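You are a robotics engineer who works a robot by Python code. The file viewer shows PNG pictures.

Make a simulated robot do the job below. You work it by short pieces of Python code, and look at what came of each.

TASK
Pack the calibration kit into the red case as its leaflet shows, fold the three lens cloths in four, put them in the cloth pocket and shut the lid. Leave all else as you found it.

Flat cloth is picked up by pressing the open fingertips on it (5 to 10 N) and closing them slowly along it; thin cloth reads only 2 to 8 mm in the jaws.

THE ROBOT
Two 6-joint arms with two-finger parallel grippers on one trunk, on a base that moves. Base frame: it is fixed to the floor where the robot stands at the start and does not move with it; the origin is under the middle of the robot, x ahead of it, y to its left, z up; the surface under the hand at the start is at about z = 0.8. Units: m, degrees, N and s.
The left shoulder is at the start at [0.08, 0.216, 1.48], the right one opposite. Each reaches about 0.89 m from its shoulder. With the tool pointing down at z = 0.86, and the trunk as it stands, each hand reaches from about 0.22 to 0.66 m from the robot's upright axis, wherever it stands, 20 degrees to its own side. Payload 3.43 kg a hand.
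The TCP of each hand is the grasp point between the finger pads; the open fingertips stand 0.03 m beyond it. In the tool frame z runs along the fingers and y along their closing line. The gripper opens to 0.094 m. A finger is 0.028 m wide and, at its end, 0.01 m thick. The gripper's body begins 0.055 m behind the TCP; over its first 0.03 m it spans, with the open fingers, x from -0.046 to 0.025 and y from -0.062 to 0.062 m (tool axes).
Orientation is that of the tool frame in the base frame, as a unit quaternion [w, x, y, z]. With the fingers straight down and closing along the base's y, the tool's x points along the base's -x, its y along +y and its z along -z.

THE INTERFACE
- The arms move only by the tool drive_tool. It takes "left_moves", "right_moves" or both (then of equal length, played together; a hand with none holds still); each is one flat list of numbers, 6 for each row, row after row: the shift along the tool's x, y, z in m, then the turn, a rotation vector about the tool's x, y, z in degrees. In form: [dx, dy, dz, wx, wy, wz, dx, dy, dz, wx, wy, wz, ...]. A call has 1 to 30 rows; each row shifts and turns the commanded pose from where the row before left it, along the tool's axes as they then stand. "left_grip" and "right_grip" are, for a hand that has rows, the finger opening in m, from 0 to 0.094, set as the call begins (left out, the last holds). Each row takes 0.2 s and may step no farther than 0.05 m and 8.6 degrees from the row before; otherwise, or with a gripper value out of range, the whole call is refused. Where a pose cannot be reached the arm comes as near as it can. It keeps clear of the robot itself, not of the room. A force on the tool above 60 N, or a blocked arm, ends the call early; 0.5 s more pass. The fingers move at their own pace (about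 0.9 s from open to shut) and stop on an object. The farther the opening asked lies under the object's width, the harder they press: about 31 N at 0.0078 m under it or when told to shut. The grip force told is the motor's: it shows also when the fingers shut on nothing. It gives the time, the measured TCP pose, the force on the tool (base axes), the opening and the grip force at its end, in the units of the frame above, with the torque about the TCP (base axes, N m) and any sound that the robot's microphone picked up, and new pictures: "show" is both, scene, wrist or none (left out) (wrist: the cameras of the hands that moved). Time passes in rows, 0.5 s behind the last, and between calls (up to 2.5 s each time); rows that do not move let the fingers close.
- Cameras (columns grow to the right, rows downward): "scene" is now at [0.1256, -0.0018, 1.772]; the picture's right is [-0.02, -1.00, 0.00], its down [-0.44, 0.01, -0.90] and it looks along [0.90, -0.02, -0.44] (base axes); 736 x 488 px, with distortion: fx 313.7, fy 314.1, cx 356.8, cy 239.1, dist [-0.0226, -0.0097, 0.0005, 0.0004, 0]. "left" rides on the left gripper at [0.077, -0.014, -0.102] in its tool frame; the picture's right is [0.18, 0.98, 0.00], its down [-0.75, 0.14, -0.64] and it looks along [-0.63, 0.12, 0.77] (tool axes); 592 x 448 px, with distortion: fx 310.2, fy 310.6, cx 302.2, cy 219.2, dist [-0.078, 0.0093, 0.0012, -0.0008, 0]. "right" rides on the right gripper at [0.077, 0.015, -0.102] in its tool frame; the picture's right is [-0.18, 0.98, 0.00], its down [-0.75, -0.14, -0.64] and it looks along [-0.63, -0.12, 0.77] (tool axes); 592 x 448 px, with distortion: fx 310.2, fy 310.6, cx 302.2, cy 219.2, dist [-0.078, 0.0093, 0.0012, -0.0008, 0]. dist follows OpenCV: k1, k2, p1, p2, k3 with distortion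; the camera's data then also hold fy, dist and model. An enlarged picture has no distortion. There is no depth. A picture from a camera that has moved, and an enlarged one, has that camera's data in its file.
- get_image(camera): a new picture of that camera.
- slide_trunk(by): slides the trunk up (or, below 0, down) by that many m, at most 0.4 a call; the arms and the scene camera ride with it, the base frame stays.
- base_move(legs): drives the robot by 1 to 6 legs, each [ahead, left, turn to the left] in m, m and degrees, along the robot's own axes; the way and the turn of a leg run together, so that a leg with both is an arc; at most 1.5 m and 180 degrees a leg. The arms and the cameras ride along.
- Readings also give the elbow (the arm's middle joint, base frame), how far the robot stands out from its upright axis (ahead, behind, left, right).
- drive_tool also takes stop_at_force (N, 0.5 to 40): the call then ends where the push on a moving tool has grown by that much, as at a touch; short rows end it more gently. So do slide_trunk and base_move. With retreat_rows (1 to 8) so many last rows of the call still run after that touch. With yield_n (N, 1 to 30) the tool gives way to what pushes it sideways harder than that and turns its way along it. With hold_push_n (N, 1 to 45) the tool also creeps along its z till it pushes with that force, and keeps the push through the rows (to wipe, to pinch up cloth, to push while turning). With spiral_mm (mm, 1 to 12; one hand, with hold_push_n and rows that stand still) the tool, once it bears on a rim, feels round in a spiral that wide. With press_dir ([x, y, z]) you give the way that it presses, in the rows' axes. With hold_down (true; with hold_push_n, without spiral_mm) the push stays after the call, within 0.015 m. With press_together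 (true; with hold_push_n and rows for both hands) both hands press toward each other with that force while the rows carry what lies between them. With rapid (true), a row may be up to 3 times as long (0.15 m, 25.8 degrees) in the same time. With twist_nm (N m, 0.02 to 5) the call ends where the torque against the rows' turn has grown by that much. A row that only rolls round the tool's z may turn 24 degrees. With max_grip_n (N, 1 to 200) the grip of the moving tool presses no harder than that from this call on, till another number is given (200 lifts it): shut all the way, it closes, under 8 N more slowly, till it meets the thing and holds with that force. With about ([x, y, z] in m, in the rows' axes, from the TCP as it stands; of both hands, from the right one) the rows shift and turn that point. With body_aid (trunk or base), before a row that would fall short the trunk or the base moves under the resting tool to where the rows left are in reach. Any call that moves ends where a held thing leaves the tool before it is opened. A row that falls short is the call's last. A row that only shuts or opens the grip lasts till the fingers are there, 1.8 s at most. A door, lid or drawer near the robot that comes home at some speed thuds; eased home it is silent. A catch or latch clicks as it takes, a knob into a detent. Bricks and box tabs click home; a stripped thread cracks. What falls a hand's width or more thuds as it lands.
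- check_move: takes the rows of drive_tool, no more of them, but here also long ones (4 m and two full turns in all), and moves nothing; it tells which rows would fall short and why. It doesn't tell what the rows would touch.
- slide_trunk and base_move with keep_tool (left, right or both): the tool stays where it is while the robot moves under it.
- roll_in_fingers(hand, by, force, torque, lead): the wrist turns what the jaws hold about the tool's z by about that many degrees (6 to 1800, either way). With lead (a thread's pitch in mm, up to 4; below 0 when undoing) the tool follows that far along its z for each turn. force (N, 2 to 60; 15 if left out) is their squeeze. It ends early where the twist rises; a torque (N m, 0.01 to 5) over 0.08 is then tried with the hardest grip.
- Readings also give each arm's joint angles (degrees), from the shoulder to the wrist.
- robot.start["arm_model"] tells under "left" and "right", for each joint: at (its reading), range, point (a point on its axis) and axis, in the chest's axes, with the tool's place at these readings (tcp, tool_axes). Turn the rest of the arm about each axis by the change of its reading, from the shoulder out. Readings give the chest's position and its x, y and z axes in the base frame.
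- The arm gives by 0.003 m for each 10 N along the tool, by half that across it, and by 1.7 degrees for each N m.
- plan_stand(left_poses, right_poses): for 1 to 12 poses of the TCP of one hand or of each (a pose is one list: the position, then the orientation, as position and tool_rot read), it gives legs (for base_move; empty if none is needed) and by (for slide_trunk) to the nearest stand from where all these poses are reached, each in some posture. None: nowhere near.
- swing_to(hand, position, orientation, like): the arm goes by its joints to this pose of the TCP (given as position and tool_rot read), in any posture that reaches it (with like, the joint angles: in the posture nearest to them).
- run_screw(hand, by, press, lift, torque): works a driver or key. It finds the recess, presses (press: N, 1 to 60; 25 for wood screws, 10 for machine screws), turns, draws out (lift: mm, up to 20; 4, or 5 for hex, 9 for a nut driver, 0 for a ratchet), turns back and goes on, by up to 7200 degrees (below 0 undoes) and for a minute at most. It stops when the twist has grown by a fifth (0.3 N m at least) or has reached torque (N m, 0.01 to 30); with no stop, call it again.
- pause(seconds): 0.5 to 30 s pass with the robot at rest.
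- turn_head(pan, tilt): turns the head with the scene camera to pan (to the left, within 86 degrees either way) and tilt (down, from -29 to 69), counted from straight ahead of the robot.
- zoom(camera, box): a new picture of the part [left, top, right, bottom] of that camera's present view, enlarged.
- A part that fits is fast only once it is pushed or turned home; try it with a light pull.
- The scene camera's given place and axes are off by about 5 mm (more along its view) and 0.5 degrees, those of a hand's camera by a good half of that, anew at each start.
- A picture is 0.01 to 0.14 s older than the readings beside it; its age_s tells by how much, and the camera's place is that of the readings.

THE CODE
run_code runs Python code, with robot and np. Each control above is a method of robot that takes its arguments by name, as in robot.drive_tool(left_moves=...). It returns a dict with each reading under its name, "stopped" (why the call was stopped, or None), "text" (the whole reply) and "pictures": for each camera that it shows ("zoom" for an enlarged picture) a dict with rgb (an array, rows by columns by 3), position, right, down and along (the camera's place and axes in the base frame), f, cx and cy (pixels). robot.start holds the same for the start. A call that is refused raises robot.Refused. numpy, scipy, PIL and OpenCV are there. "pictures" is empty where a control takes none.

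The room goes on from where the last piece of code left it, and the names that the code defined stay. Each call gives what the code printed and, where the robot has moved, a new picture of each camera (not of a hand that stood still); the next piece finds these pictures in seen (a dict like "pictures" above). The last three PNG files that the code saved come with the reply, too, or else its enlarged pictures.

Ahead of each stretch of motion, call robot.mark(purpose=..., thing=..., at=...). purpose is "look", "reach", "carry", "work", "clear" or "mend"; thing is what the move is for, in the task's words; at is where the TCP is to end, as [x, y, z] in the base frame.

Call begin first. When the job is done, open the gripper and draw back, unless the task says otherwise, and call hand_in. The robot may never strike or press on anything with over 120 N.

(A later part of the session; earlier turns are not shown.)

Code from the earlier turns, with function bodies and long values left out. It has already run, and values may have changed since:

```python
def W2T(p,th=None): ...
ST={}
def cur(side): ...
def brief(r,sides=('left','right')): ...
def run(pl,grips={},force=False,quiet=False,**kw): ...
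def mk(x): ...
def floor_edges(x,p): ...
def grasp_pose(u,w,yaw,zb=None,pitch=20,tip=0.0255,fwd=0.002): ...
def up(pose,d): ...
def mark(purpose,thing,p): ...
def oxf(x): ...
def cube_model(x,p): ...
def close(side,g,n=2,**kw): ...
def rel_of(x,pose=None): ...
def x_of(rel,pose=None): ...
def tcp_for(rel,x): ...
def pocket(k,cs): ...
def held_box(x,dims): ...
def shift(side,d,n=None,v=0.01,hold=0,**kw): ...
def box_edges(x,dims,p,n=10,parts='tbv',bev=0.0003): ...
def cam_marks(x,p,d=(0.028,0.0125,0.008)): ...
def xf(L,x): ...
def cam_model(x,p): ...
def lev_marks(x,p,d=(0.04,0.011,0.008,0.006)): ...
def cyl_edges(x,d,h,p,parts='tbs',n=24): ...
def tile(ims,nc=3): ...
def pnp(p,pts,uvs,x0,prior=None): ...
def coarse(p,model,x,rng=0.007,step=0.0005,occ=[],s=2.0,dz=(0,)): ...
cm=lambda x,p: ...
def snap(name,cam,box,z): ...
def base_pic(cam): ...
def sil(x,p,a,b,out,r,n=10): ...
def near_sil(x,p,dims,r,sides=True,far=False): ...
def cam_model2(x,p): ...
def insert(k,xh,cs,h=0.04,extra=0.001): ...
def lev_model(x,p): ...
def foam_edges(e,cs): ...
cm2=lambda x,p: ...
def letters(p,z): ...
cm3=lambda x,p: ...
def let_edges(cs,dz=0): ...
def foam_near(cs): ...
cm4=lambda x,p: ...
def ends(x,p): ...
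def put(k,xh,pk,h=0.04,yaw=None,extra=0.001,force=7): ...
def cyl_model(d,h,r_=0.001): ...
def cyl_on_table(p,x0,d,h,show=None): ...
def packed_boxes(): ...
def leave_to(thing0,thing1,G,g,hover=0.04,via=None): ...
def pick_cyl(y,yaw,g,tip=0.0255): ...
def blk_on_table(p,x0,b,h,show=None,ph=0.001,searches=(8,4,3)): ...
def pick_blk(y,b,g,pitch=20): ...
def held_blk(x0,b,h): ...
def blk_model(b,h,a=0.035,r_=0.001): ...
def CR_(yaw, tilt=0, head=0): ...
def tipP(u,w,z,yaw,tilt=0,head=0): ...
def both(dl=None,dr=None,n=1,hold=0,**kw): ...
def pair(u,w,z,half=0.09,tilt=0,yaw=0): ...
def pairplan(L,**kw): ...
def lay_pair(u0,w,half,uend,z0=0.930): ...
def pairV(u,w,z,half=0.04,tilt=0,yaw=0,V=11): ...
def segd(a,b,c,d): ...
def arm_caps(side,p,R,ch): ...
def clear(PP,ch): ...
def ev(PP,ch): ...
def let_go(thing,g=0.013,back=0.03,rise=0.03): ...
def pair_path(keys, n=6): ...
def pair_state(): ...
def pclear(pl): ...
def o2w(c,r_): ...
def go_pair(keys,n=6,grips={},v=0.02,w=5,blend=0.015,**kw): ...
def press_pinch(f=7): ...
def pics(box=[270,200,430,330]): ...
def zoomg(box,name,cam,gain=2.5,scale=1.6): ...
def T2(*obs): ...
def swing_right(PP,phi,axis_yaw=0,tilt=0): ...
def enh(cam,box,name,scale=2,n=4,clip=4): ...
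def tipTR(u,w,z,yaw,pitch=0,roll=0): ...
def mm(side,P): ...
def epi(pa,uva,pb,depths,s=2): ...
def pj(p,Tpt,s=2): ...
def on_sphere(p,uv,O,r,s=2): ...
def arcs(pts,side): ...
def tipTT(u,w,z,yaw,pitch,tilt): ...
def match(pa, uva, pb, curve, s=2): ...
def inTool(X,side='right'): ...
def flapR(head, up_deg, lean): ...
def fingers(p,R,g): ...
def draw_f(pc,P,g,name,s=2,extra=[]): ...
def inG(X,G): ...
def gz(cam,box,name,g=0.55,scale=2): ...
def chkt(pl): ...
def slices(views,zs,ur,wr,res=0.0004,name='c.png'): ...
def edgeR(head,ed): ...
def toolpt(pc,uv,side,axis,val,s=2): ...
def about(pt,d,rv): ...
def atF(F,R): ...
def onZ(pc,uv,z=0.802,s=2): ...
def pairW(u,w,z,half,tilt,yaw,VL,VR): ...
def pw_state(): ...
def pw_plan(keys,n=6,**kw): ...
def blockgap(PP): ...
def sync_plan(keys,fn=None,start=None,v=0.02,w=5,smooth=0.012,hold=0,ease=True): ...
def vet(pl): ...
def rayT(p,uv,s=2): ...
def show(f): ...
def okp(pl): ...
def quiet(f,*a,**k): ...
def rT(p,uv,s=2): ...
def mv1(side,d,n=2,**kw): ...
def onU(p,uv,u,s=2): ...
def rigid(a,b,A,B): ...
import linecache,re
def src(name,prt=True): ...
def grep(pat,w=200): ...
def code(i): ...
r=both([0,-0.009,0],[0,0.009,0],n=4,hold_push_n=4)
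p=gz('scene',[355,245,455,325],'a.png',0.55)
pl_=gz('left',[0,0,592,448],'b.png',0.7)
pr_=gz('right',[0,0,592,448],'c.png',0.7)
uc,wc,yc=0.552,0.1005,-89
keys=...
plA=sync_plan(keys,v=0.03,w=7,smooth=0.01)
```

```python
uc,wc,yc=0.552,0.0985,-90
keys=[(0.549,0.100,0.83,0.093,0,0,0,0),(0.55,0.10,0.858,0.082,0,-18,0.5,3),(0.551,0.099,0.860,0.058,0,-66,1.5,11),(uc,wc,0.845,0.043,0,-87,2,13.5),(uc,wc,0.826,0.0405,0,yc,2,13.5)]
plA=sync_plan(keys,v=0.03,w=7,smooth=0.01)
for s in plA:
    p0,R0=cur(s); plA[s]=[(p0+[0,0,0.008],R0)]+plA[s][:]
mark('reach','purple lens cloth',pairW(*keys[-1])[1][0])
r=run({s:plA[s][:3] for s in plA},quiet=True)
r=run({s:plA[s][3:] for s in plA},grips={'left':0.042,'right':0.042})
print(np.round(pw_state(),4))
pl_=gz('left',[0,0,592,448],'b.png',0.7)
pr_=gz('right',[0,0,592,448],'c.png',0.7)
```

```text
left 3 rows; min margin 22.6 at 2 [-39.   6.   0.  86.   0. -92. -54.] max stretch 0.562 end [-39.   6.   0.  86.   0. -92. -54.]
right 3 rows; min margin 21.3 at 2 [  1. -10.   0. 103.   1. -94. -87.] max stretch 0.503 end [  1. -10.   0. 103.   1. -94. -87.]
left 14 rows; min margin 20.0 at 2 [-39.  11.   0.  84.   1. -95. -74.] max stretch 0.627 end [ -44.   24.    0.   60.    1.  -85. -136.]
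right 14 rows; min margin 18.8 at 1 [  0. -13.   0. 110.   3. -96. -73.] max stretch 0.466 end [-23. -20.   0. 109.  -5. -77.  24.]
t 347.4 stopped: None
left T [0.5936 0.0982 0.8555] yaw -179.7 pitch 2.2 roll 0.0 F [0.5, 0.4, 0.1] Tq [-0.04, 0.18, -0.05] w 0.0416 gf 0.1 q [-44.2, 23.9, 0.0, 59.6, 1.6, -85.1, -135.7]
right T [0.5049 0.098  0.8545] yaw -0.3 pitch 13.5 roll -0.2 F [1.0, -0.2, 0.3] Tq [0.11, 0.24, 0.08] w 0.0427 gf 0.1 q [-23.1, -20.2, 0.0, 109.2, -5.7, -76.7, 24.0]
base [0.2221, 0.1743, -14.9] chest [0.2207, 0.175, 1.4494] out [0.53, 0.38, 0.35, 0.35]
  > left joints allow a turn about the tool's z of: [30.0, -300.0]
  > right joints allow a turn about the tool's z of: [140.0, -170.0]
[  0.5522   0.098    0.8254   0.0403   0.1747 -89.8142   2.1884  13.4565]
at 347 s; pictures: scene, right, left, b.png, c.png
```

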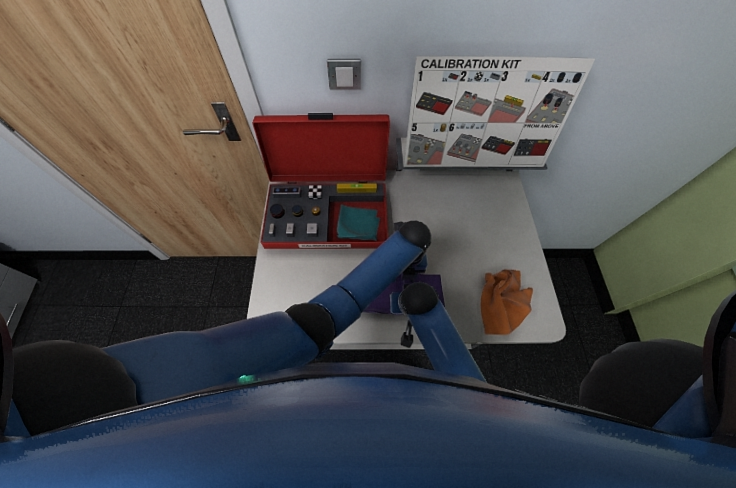

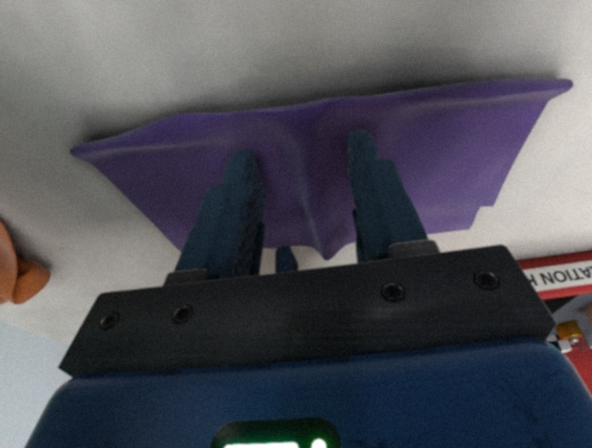

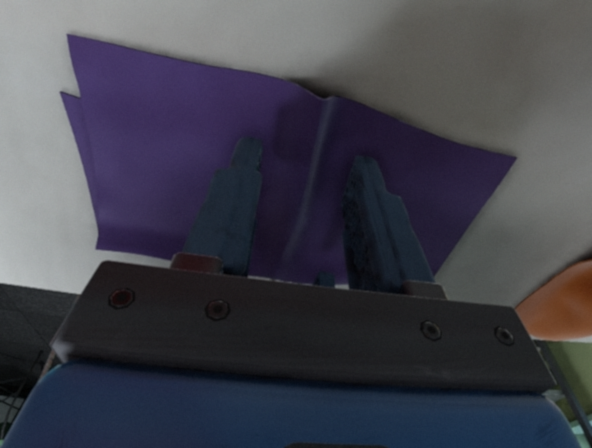

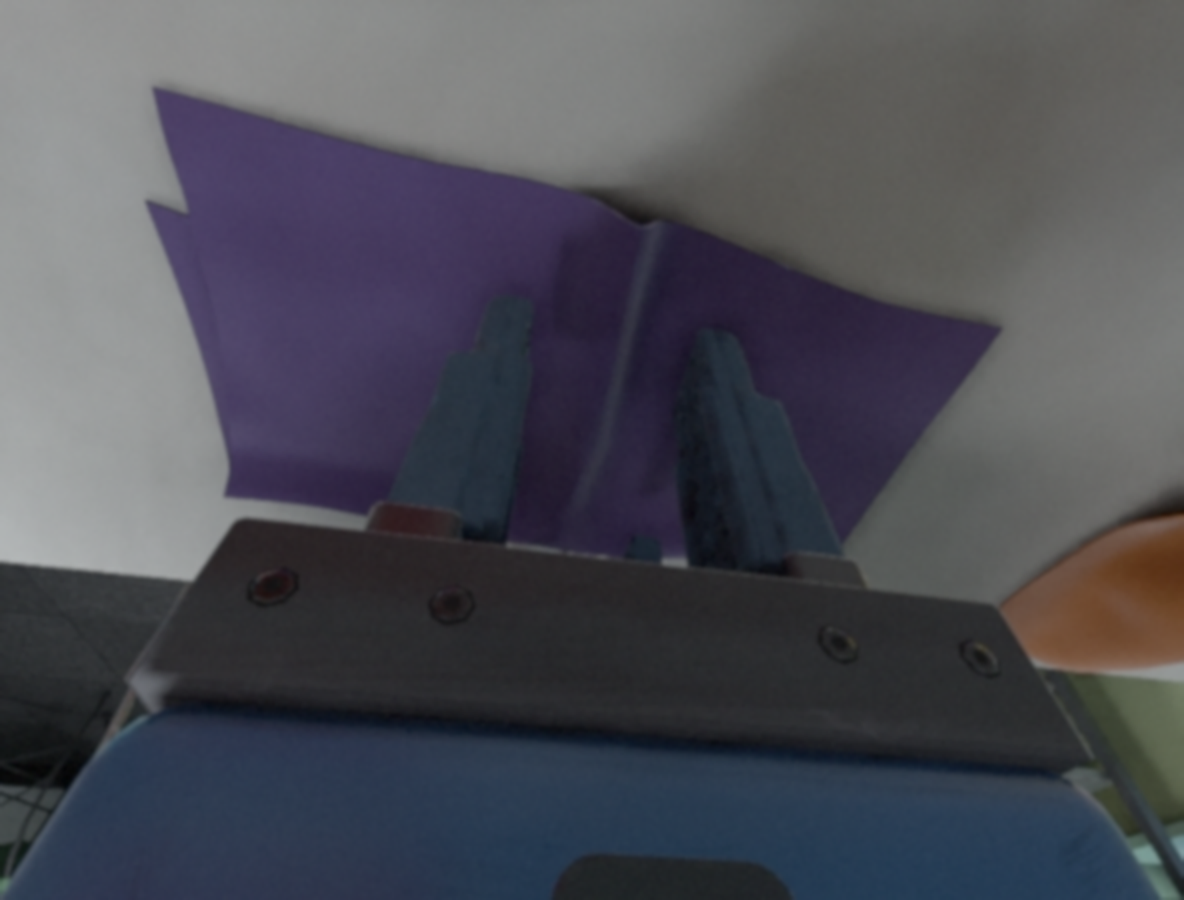

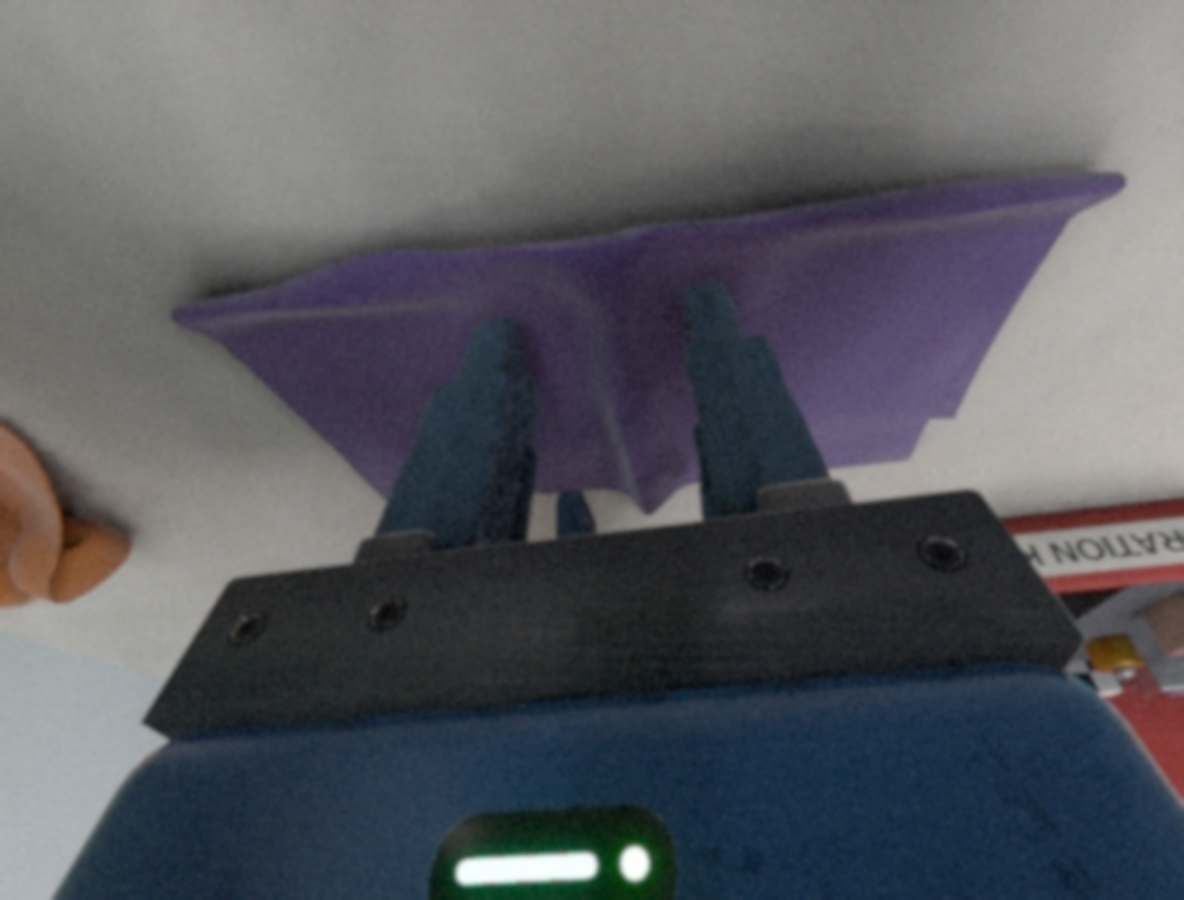

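```python
mark('work','purple lens cloth',pairW(uc,wc,0.805,0.0405,0,-90,2,13.5)[1][0])
r=both([0,0.0005,-0.0225],[0,0.0005,-0.020],n=4)
r=both([0,0,0],[0,0,0],n=3,hold_push_n=6); print(ST['left_ft_force'],ST['right_ft_force'],np.round(pw_state(),4))
for g in (0.032,0.02):
    r=both([0,0,0],[0,0,0],n=1,hold_push_n=6,left_grip=g,right_grip=g); print(ST['left_gripper_width'],ST['right_gripper_width'])
pz=enh('left',[235,70,395,205],'a.png',n=8,clip=5)
r=both([0,0,0],[0,0,0],n=4,hold_push_n=6,left_grip=0.0,right_grip=0.0,max_grip_n=25); brief(r)
pz=enh('left',[235,70,395,205],'b.png',n=8,clip=5)
pz2=enh('right',[215,80,375,205],'c.png',n=8,clip=5)
```

```text
[0.1, 2.1, 6.3] [1.9, -1.9, 6.3] [  0.5523   0.0983   0.8036   0.0406   0.1488 -89.8462   2.06    13.5574]
0.0317 0.031
0.0189 0.0191
t 353.2 stopped: None
left T [0.5935 0.0988 0.8319] yaw -179.7 pitch 1.9 roll 0.2 F [1.5, 0.8, 5.8] Tq [0.12, 0.34, -0.1] w 0.0033 gf 31.1 q [-44.2, 25.2, 0.0, 53.0, 1.5, -79.5, -135.8]
right T [0.505  0.0987 0.8344] yaw -0.1 pitch 14.0 roll -0.0 F [3.1, -0.3, 6.6] Tq [0.12, 0.59, 0.09] w 0.0079 gf 23.9 q [-23.0, -19.8, 0.0, 105.1, -5.6, -72.5, 24.2]
base [0.2221, 0.1743, -14.9] chest [0.2196, 0.1761, 1.4495] out [0.53, 0.38, 0.35, 0.35]
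  > left joints allow a turn about the tool's z of: [30.0, -300.0]
  > right joints allow a turn about the tool's z of: [140.0, -170.0]
at 353 s; pictures: scene, right, left, a.png, b.png, c.png
```

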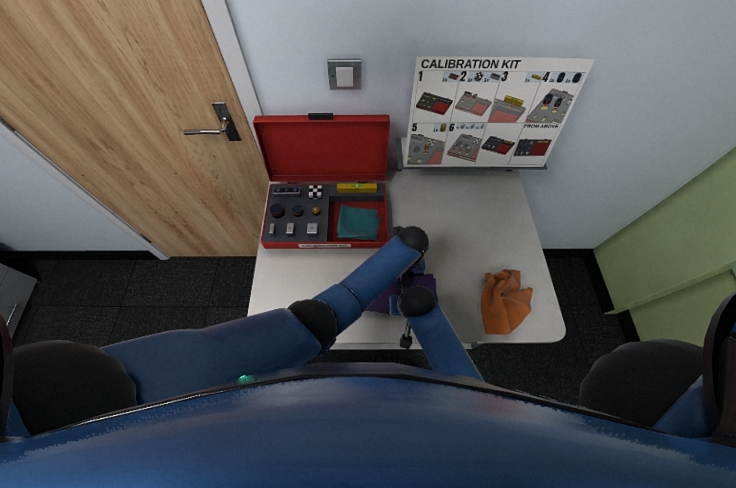

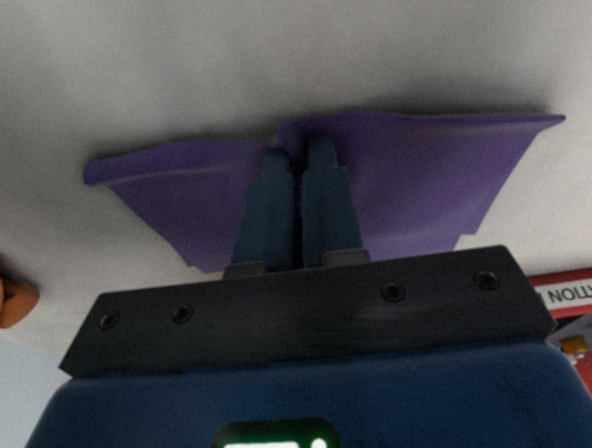

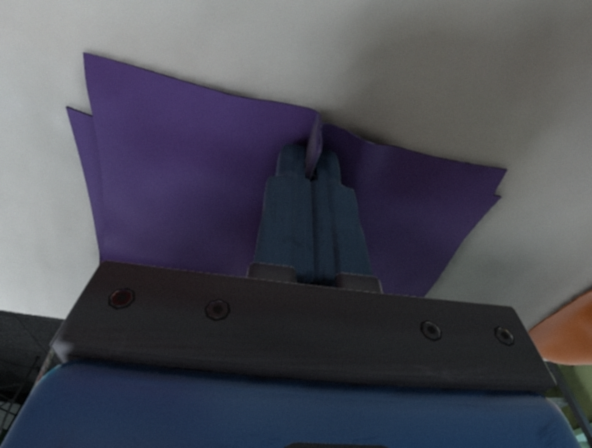

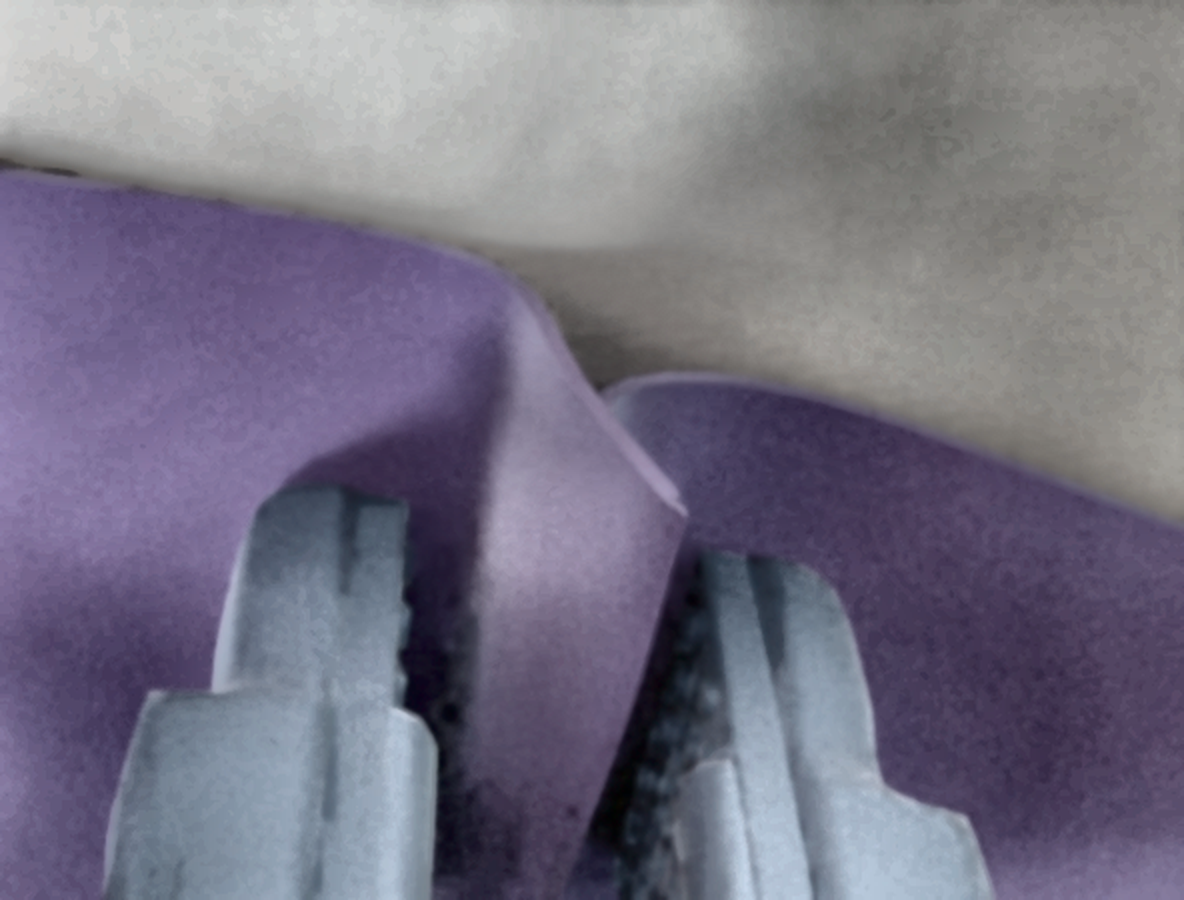

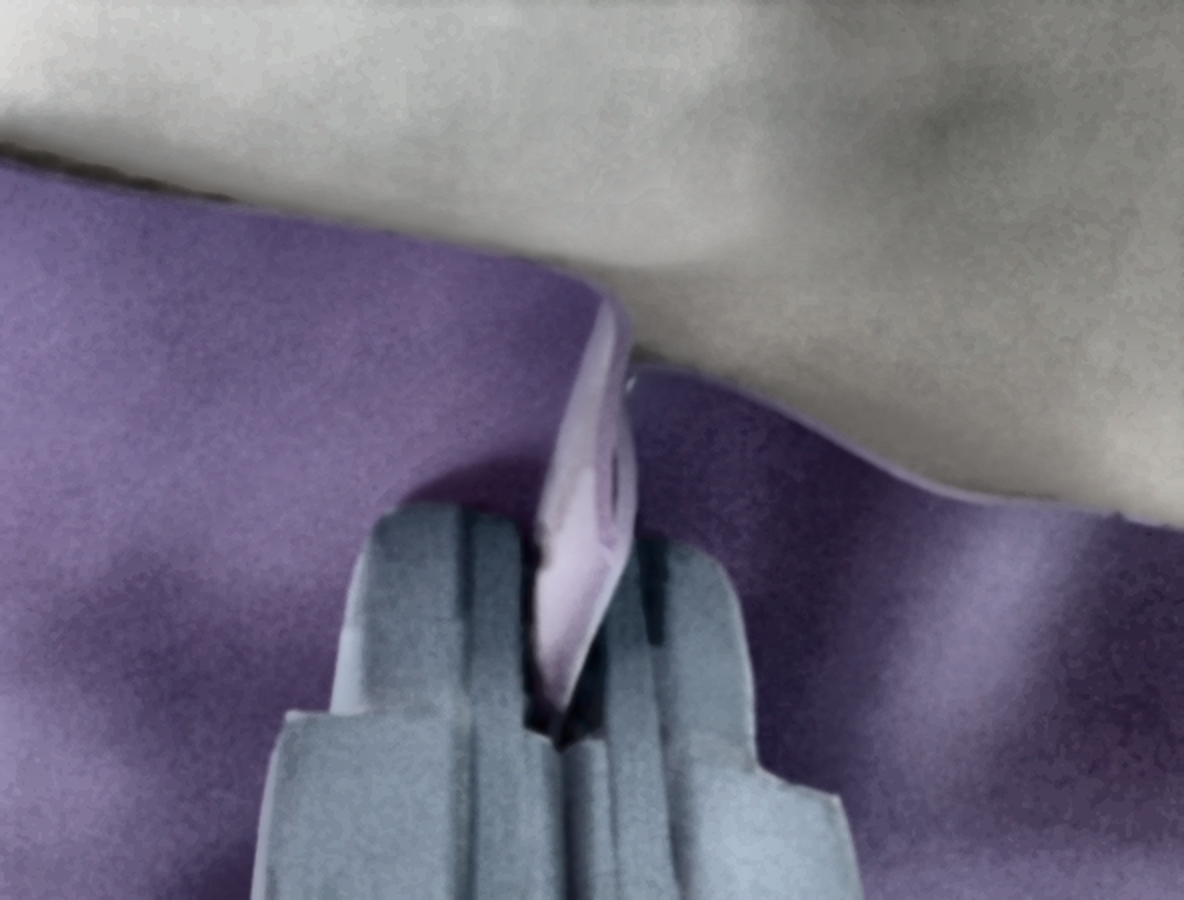

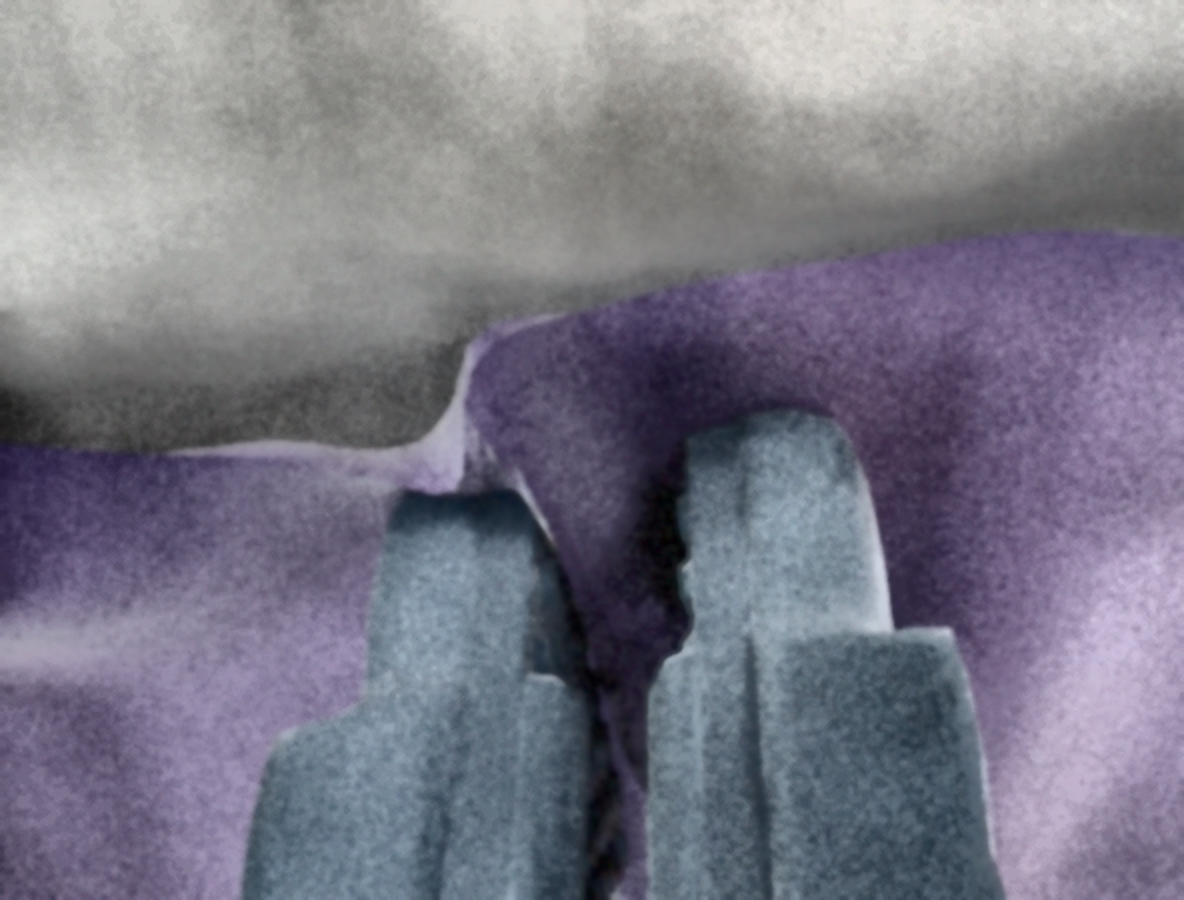

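```python
pl_=gz('left',[0,0,592,448],'b.png',0.7)
pr_=gz('right',[0,0,592,448],'c.png',0.7)
```

```text
at 353 s; pictures: b.png, c.png
```

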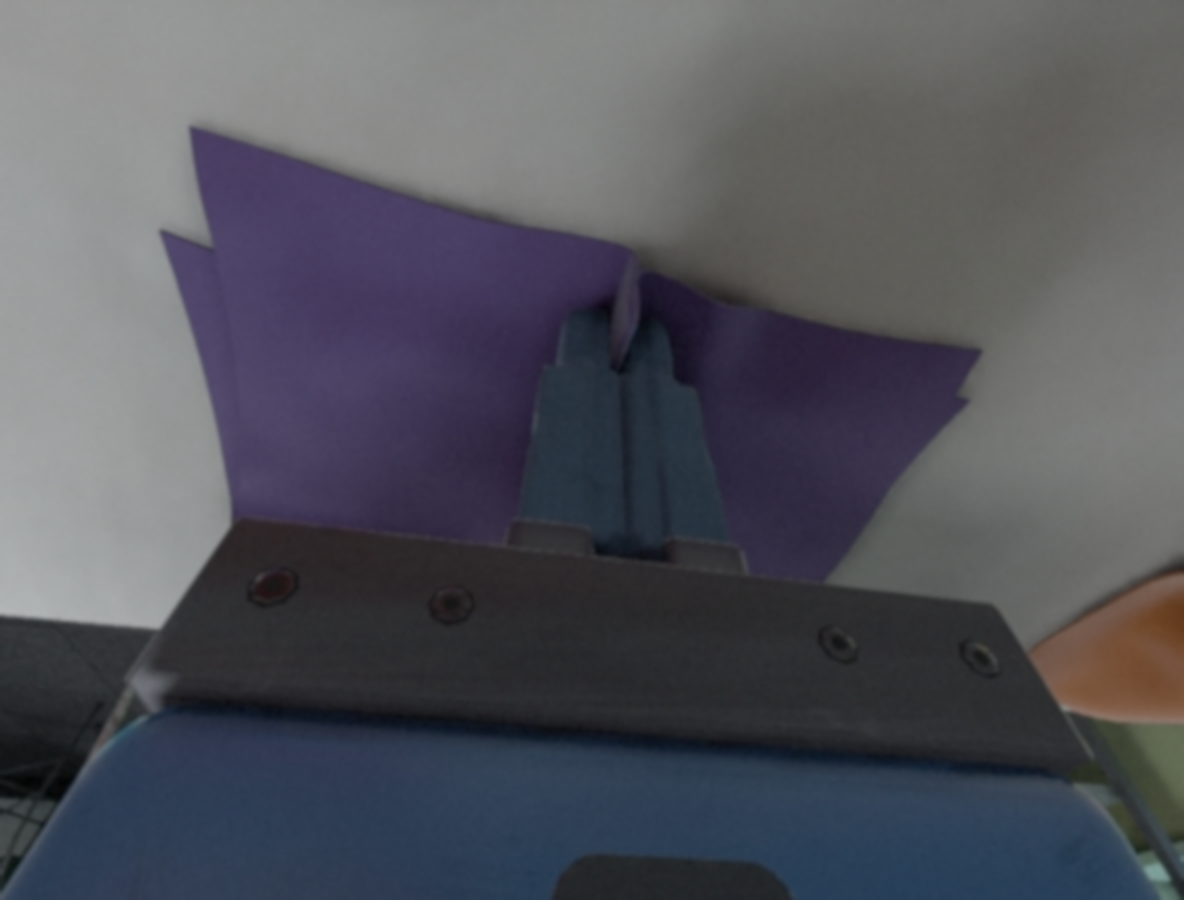

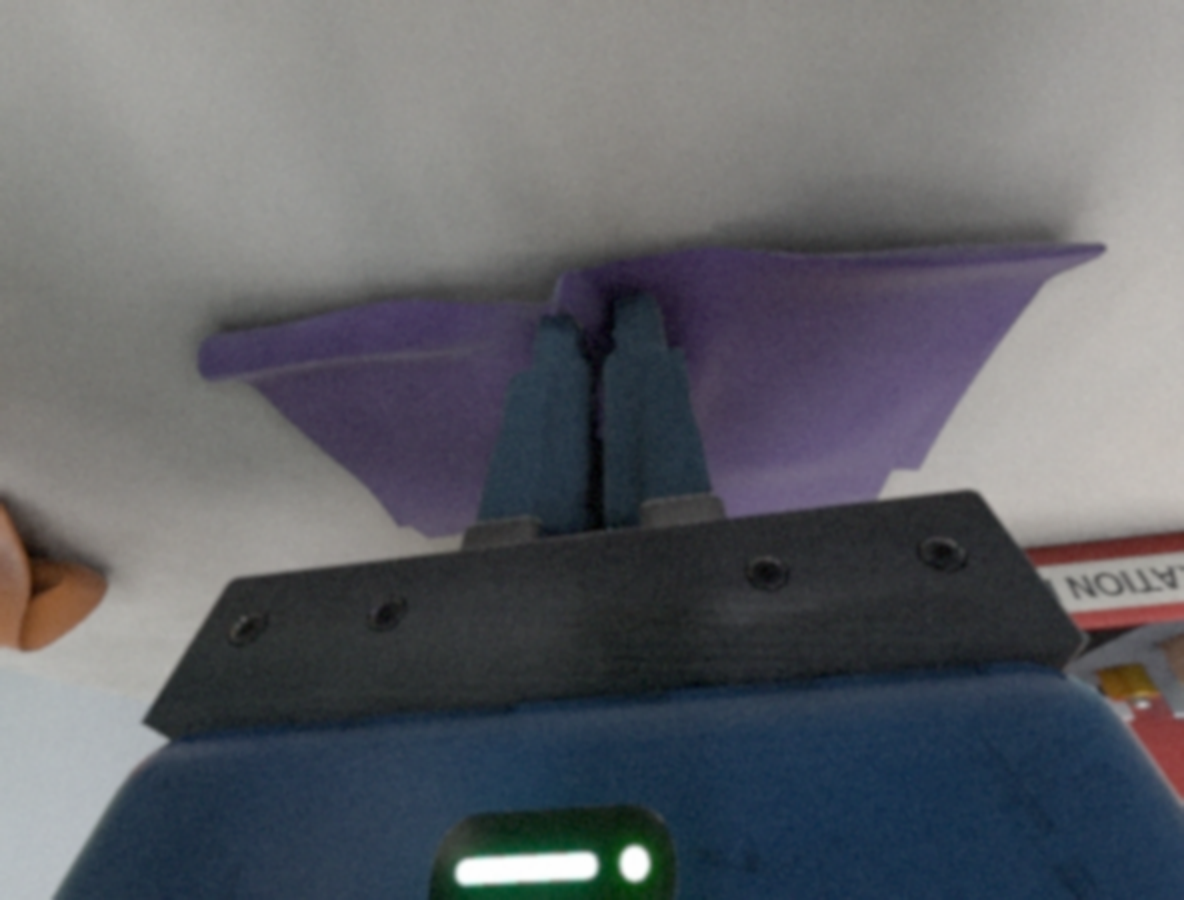

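```python
C0={nm:onZ(pl_,uv,0.803) for nm,uv in [('BL',(160,230)),('TL',(190,126)),('TR',(982,350)),('BR',(971,401))]}
for k in C0: print(k,np.round(C0[k],4))
print('top span',np.linalg.norm(C0['TL']-C0['TR']),'bottom span',np.linalg.norm(C0['BL']-C0['BR']))
print(np.round([onZ(pr_,(200,360),0.808),onZ(pr_,(1107,247),0.808)],4))
```

```text
BL [0.6087 0.2069 0.803 ]
TL [0.6327 0.1937 0.803 ]
TR [0.6152 0.002  0.803 ]
BR [ 0.5993 -0.0057  0.803 ]
top span 0.192497116861526 bottom span 0.2128077066273682
[[ 0.49   -0.0058  0.808 ]
 [ 0.5029  0.2185  0.808 ]]
at 353 s; pictures: none, as the robot has not moved
```

```python
mark('carry','purple lens cloth',pairW(0.75,0.228,0.83,0.04,25,0,2,13.5)[1][0])
pl=sync_plan([(0.5523,0.0985,0.855,0.0405,0,-90,2,13.5)],v=0.01,w=5)
r=run(pl)
pl_=gz('left',[0,0,592,448],'b.png',0.7)
pr_=gz('right',[0,0,592,448],'c.png',0.7)
```

```text
left 7 rows; min margin 24.3 at 6 [ -44.   23.    0.   66.    1.  -91. -136.] max stretch 0.639 end [ -44.   23.    0.   66.    1.  -91. -136.]
right 7 rows; min margin 32.4 at 6 [-23. -20.   0. 115.  -5. -82.  23.] max stretch 0.472 end [-23. -20.   0. 115.  -5. -82.  23.]
t 355.0 stopped: None
left T [0.594  0.099  0.8817] yaw 179.9 pitch 2.5 roll 0.3 F [-1.5, -0.3, -0.7] Tq [0.18, 0.17, -0.04] w 0.0033 gf 30.9 q [-43.9, 22.9, 0.0, 66.0, 1.9, -90.5, -136.2]
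right T [0.5055 0.0985 0.8808] yaw -0.2 pitch 13.5 roll -0.3 F [2.4, -1.1, -1.8] Tq [0.03, 0.03, 0.06] w 0.0026 gf 31.1 q [-23.2, -20.5, 0.0, 114.1, -5.6, -81.3, 23.6]
base [0.2221, 0.1743, -14.9] chest [0.2209, 0.1751, 1.4494] out [0.54, 0.38, 0.35, 0.35]
  > left joints allow a turn about the tool's z of: [30.0, -300.0]
  > right joints allow a turn about the tool's z of: [140.0, -170.0]
at 355 s; pictures: scene, right, left, b.png, c.png
```

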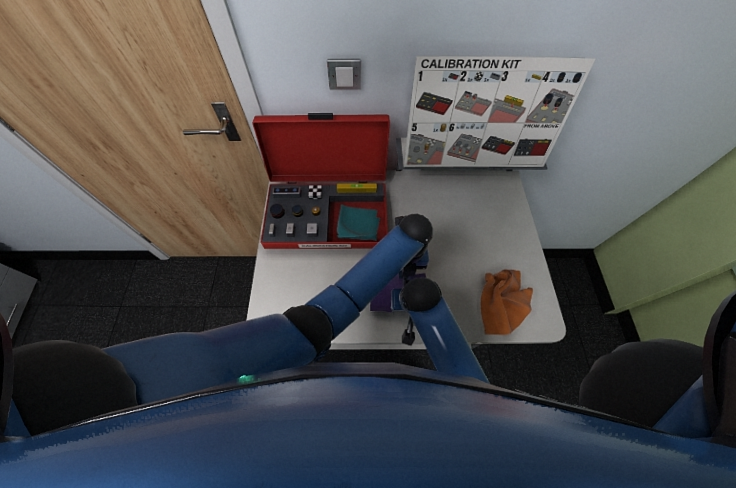

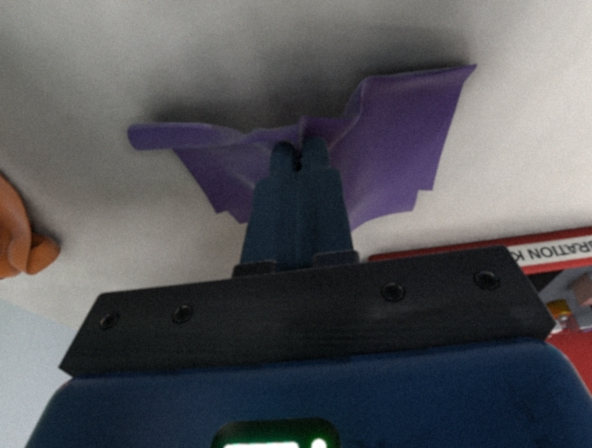

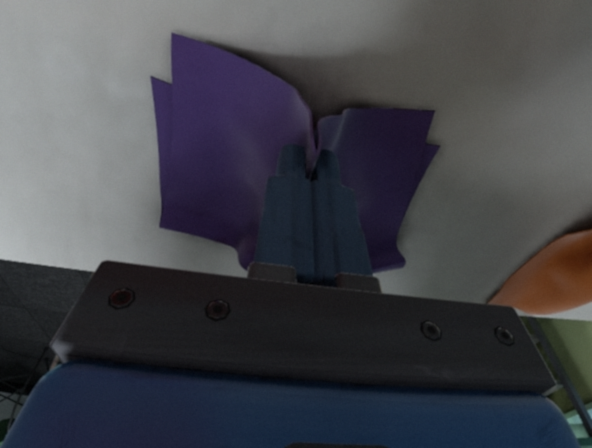

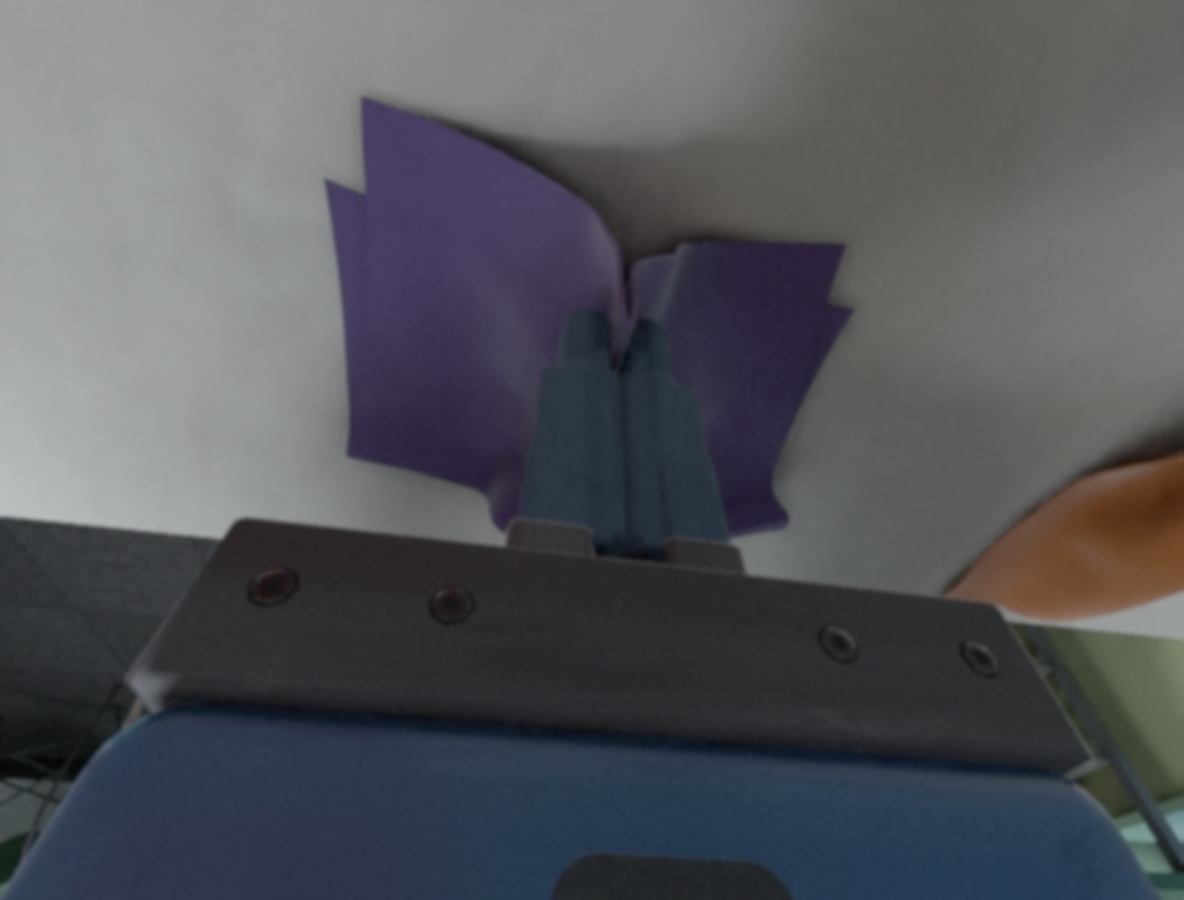

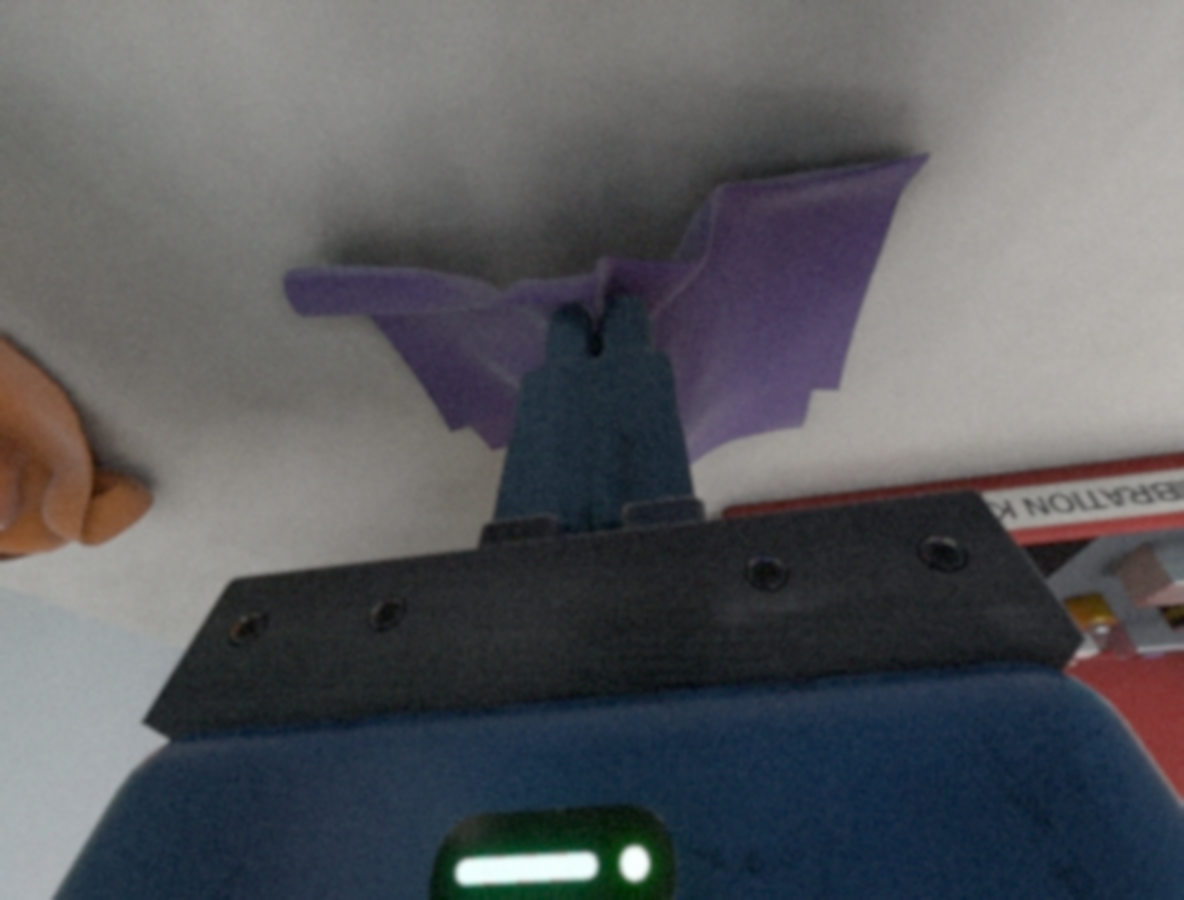

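```python
C1={nm:onZ(pl_,uv,0.803) for nm,uv in [('BL',(325,179)),('TL',(362,97)),('TR',(846,244)),('BR',(854,308))]}
for k in C1: print(k,np.round(C1[k],4),np.round((C1[k]-C0[k])*1000,1))
print(np.round([onZ(pr_,(285,290),0.81),onZ(pr_,(930,153),0.808)],4))
pz=enh('left',[235,70,395,205],'b.png',n=8,clip=5)
pz2=enh('right',[215,70,395,205],'c.png',n=8,clip=5)
```

```text
BL [0.6091 0.1888 0.803 ] [  0.4 -18.1   0. ]
TL [0.6331 0.1754 0.803 ] [  0.4 -18.3   0. ]
TR [0.6186 0.0259 0.803 ] [ 3.4 23.9  0. ]
BR [0.5978 0.0124 0.803 ] [-1.5 18.1  0. ]
[[ 0.5033 -0.0061  0.81  ]
 [ 0.4992  0.1949  0.808 ]]
at 355 s; pictures: b.png, c.png
```

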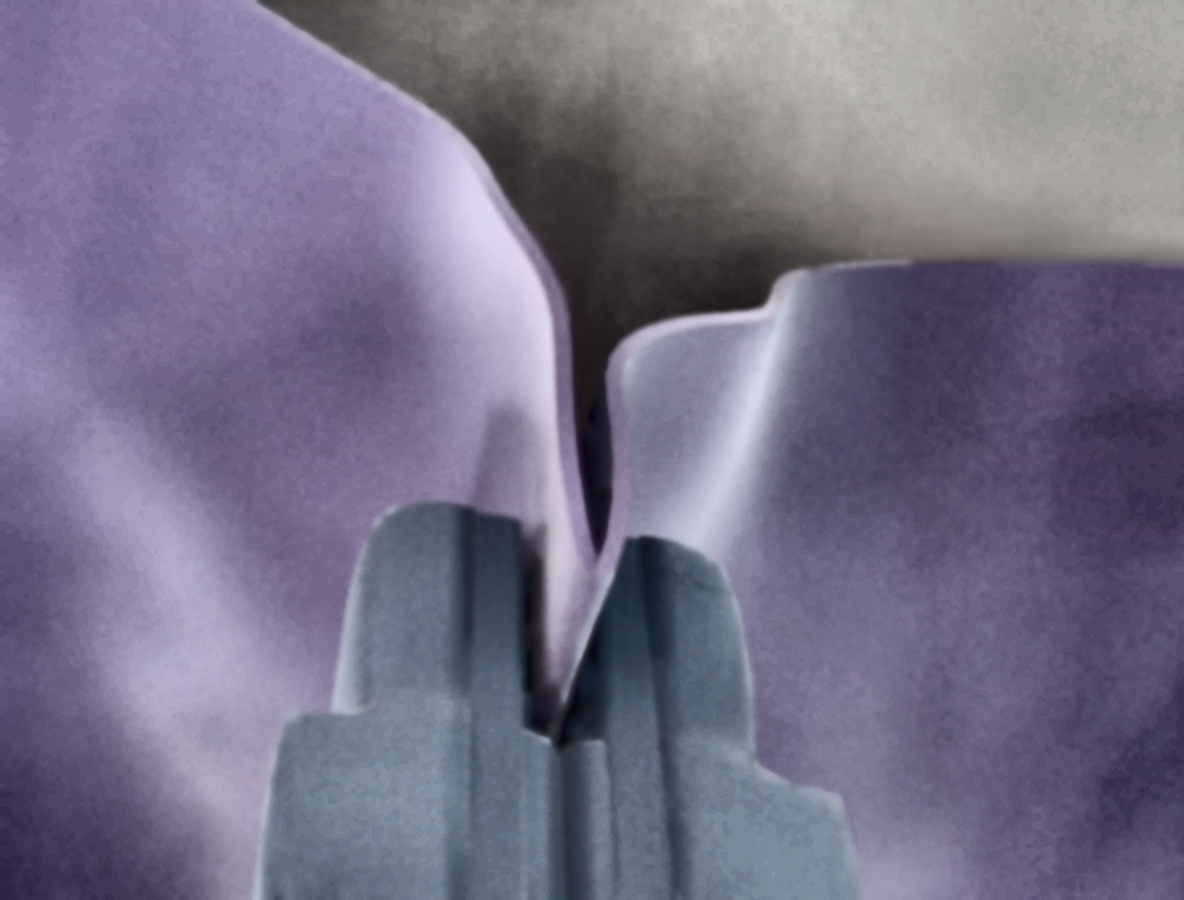

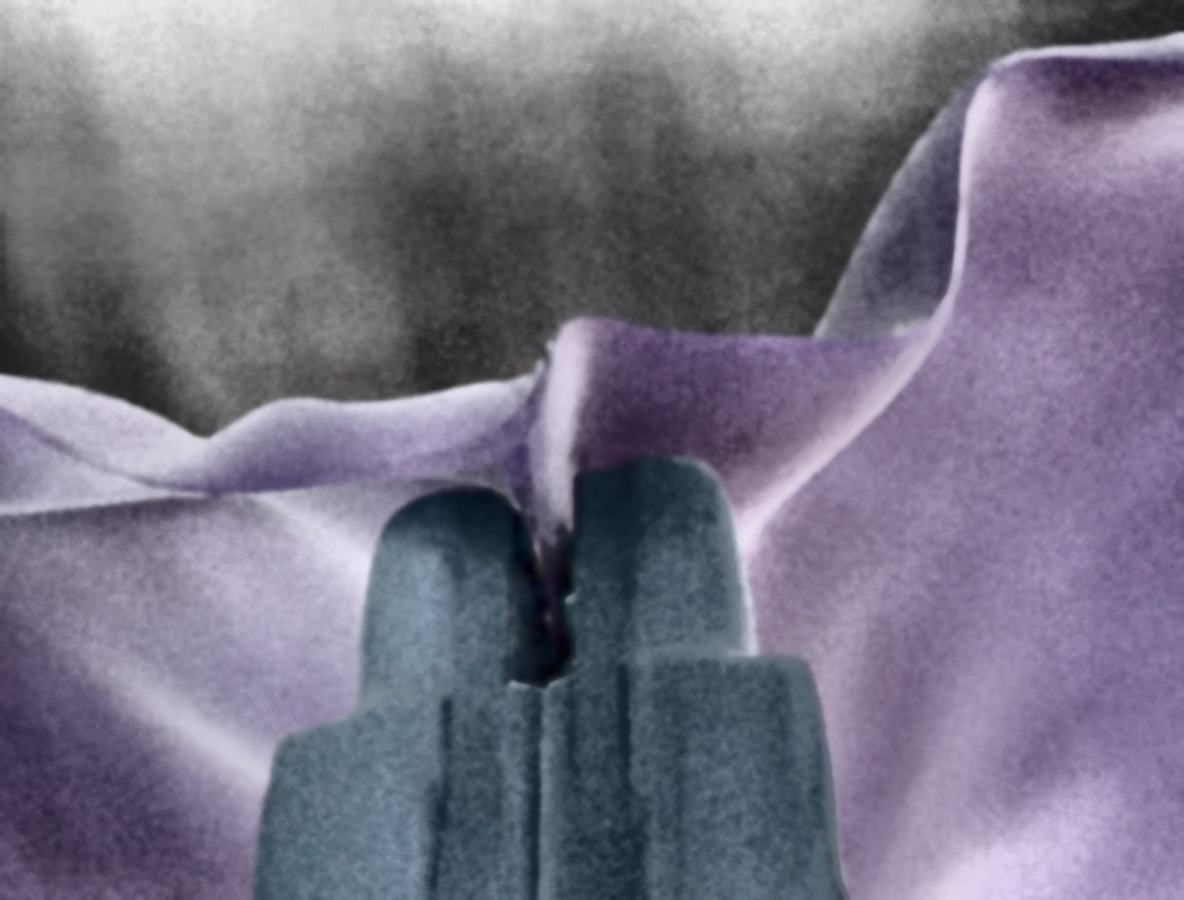

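```python
carry=[(0.553,0.099,0.905,0.0405,0,-90,2,13.5),(0.575,0.115,0.955,0.0405,0,-76,2,13.5),(0.62,0.16,0.979,0.0405,3,-52,2,13.5),(0.74,0.215,0.982,0.04,12,-15,2,13.5),(0.835,0.226,0.965,0.04,20,0,2,13.5)]
pl=sync_plan(carry,v=0.021,w=5.5)
pclear(pl); ok,t=okp(pl); print(t, min(blockgap(x) for x in zip(pl['left'],pl['right'])), len(pl['left']))
if ok:
    r=run(pl)
    p=gz('scene',[300,150,420,230],'a.png',0.6)
    pl_=gz('left',[0,0,592,448],'b.png',0.7)
    pr_=gz('right',[0,0,592,448],'c.png',0.7)
```

```text
arm clearance 0.013 fo-wr row 2
every row is in reach 0.01652315094571957 23
left 23 rows; min margin 4.4 at 9 [ -32.   21.    0.   92.    3. -111. -111.] max stretch 0.605 end [-18.  30.   0.  72.  -4. -82. -72.]
right 23 rows; min margin 10.0 at 10 [ -19.   -2.    0.  121.    2. -105.  -22.] max stretch 0.588 end [-13.  28.   0.  74.   9. -80. -79.]
t 360.1 stopped: None
left T [0.8259 0.2671 0.9932] yaw -90.1 pitch 2.0 roll 19.7 F [0.0, -1.0, 0.9] Tq [-0.05, 0.31, -0.21] w 0.0033 gf 30.9 q [-18.2, 30.5, 0.0, 71.7, -4.0, -82.6, -72.4]
right T [0.826  0.1792 0.9916] yaw 89.8 pitch 12.7 roll -19.7 F [0.4, 1.2, -1.7] Tq [0.13, 0.09, 0.04] w 0.0026 gf 30.5 q [-13.4, 28.5, 0.0, 73.7, 8.7, -80.1, -78.5]
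base [0.2221, 0.1743, -14.9] chest [0.2216, 0.1751, 1.4494] out [0.69, 0.38, 0.35, 0.35]
  > left joints allow a turn about the tool's z of: [100.0, -240.0]
  > right joints allow a turn about the tool's z of: [140.0, -90.0]
at 361 s; pictures: scene, right, left, a.png, b.png, c.png
```

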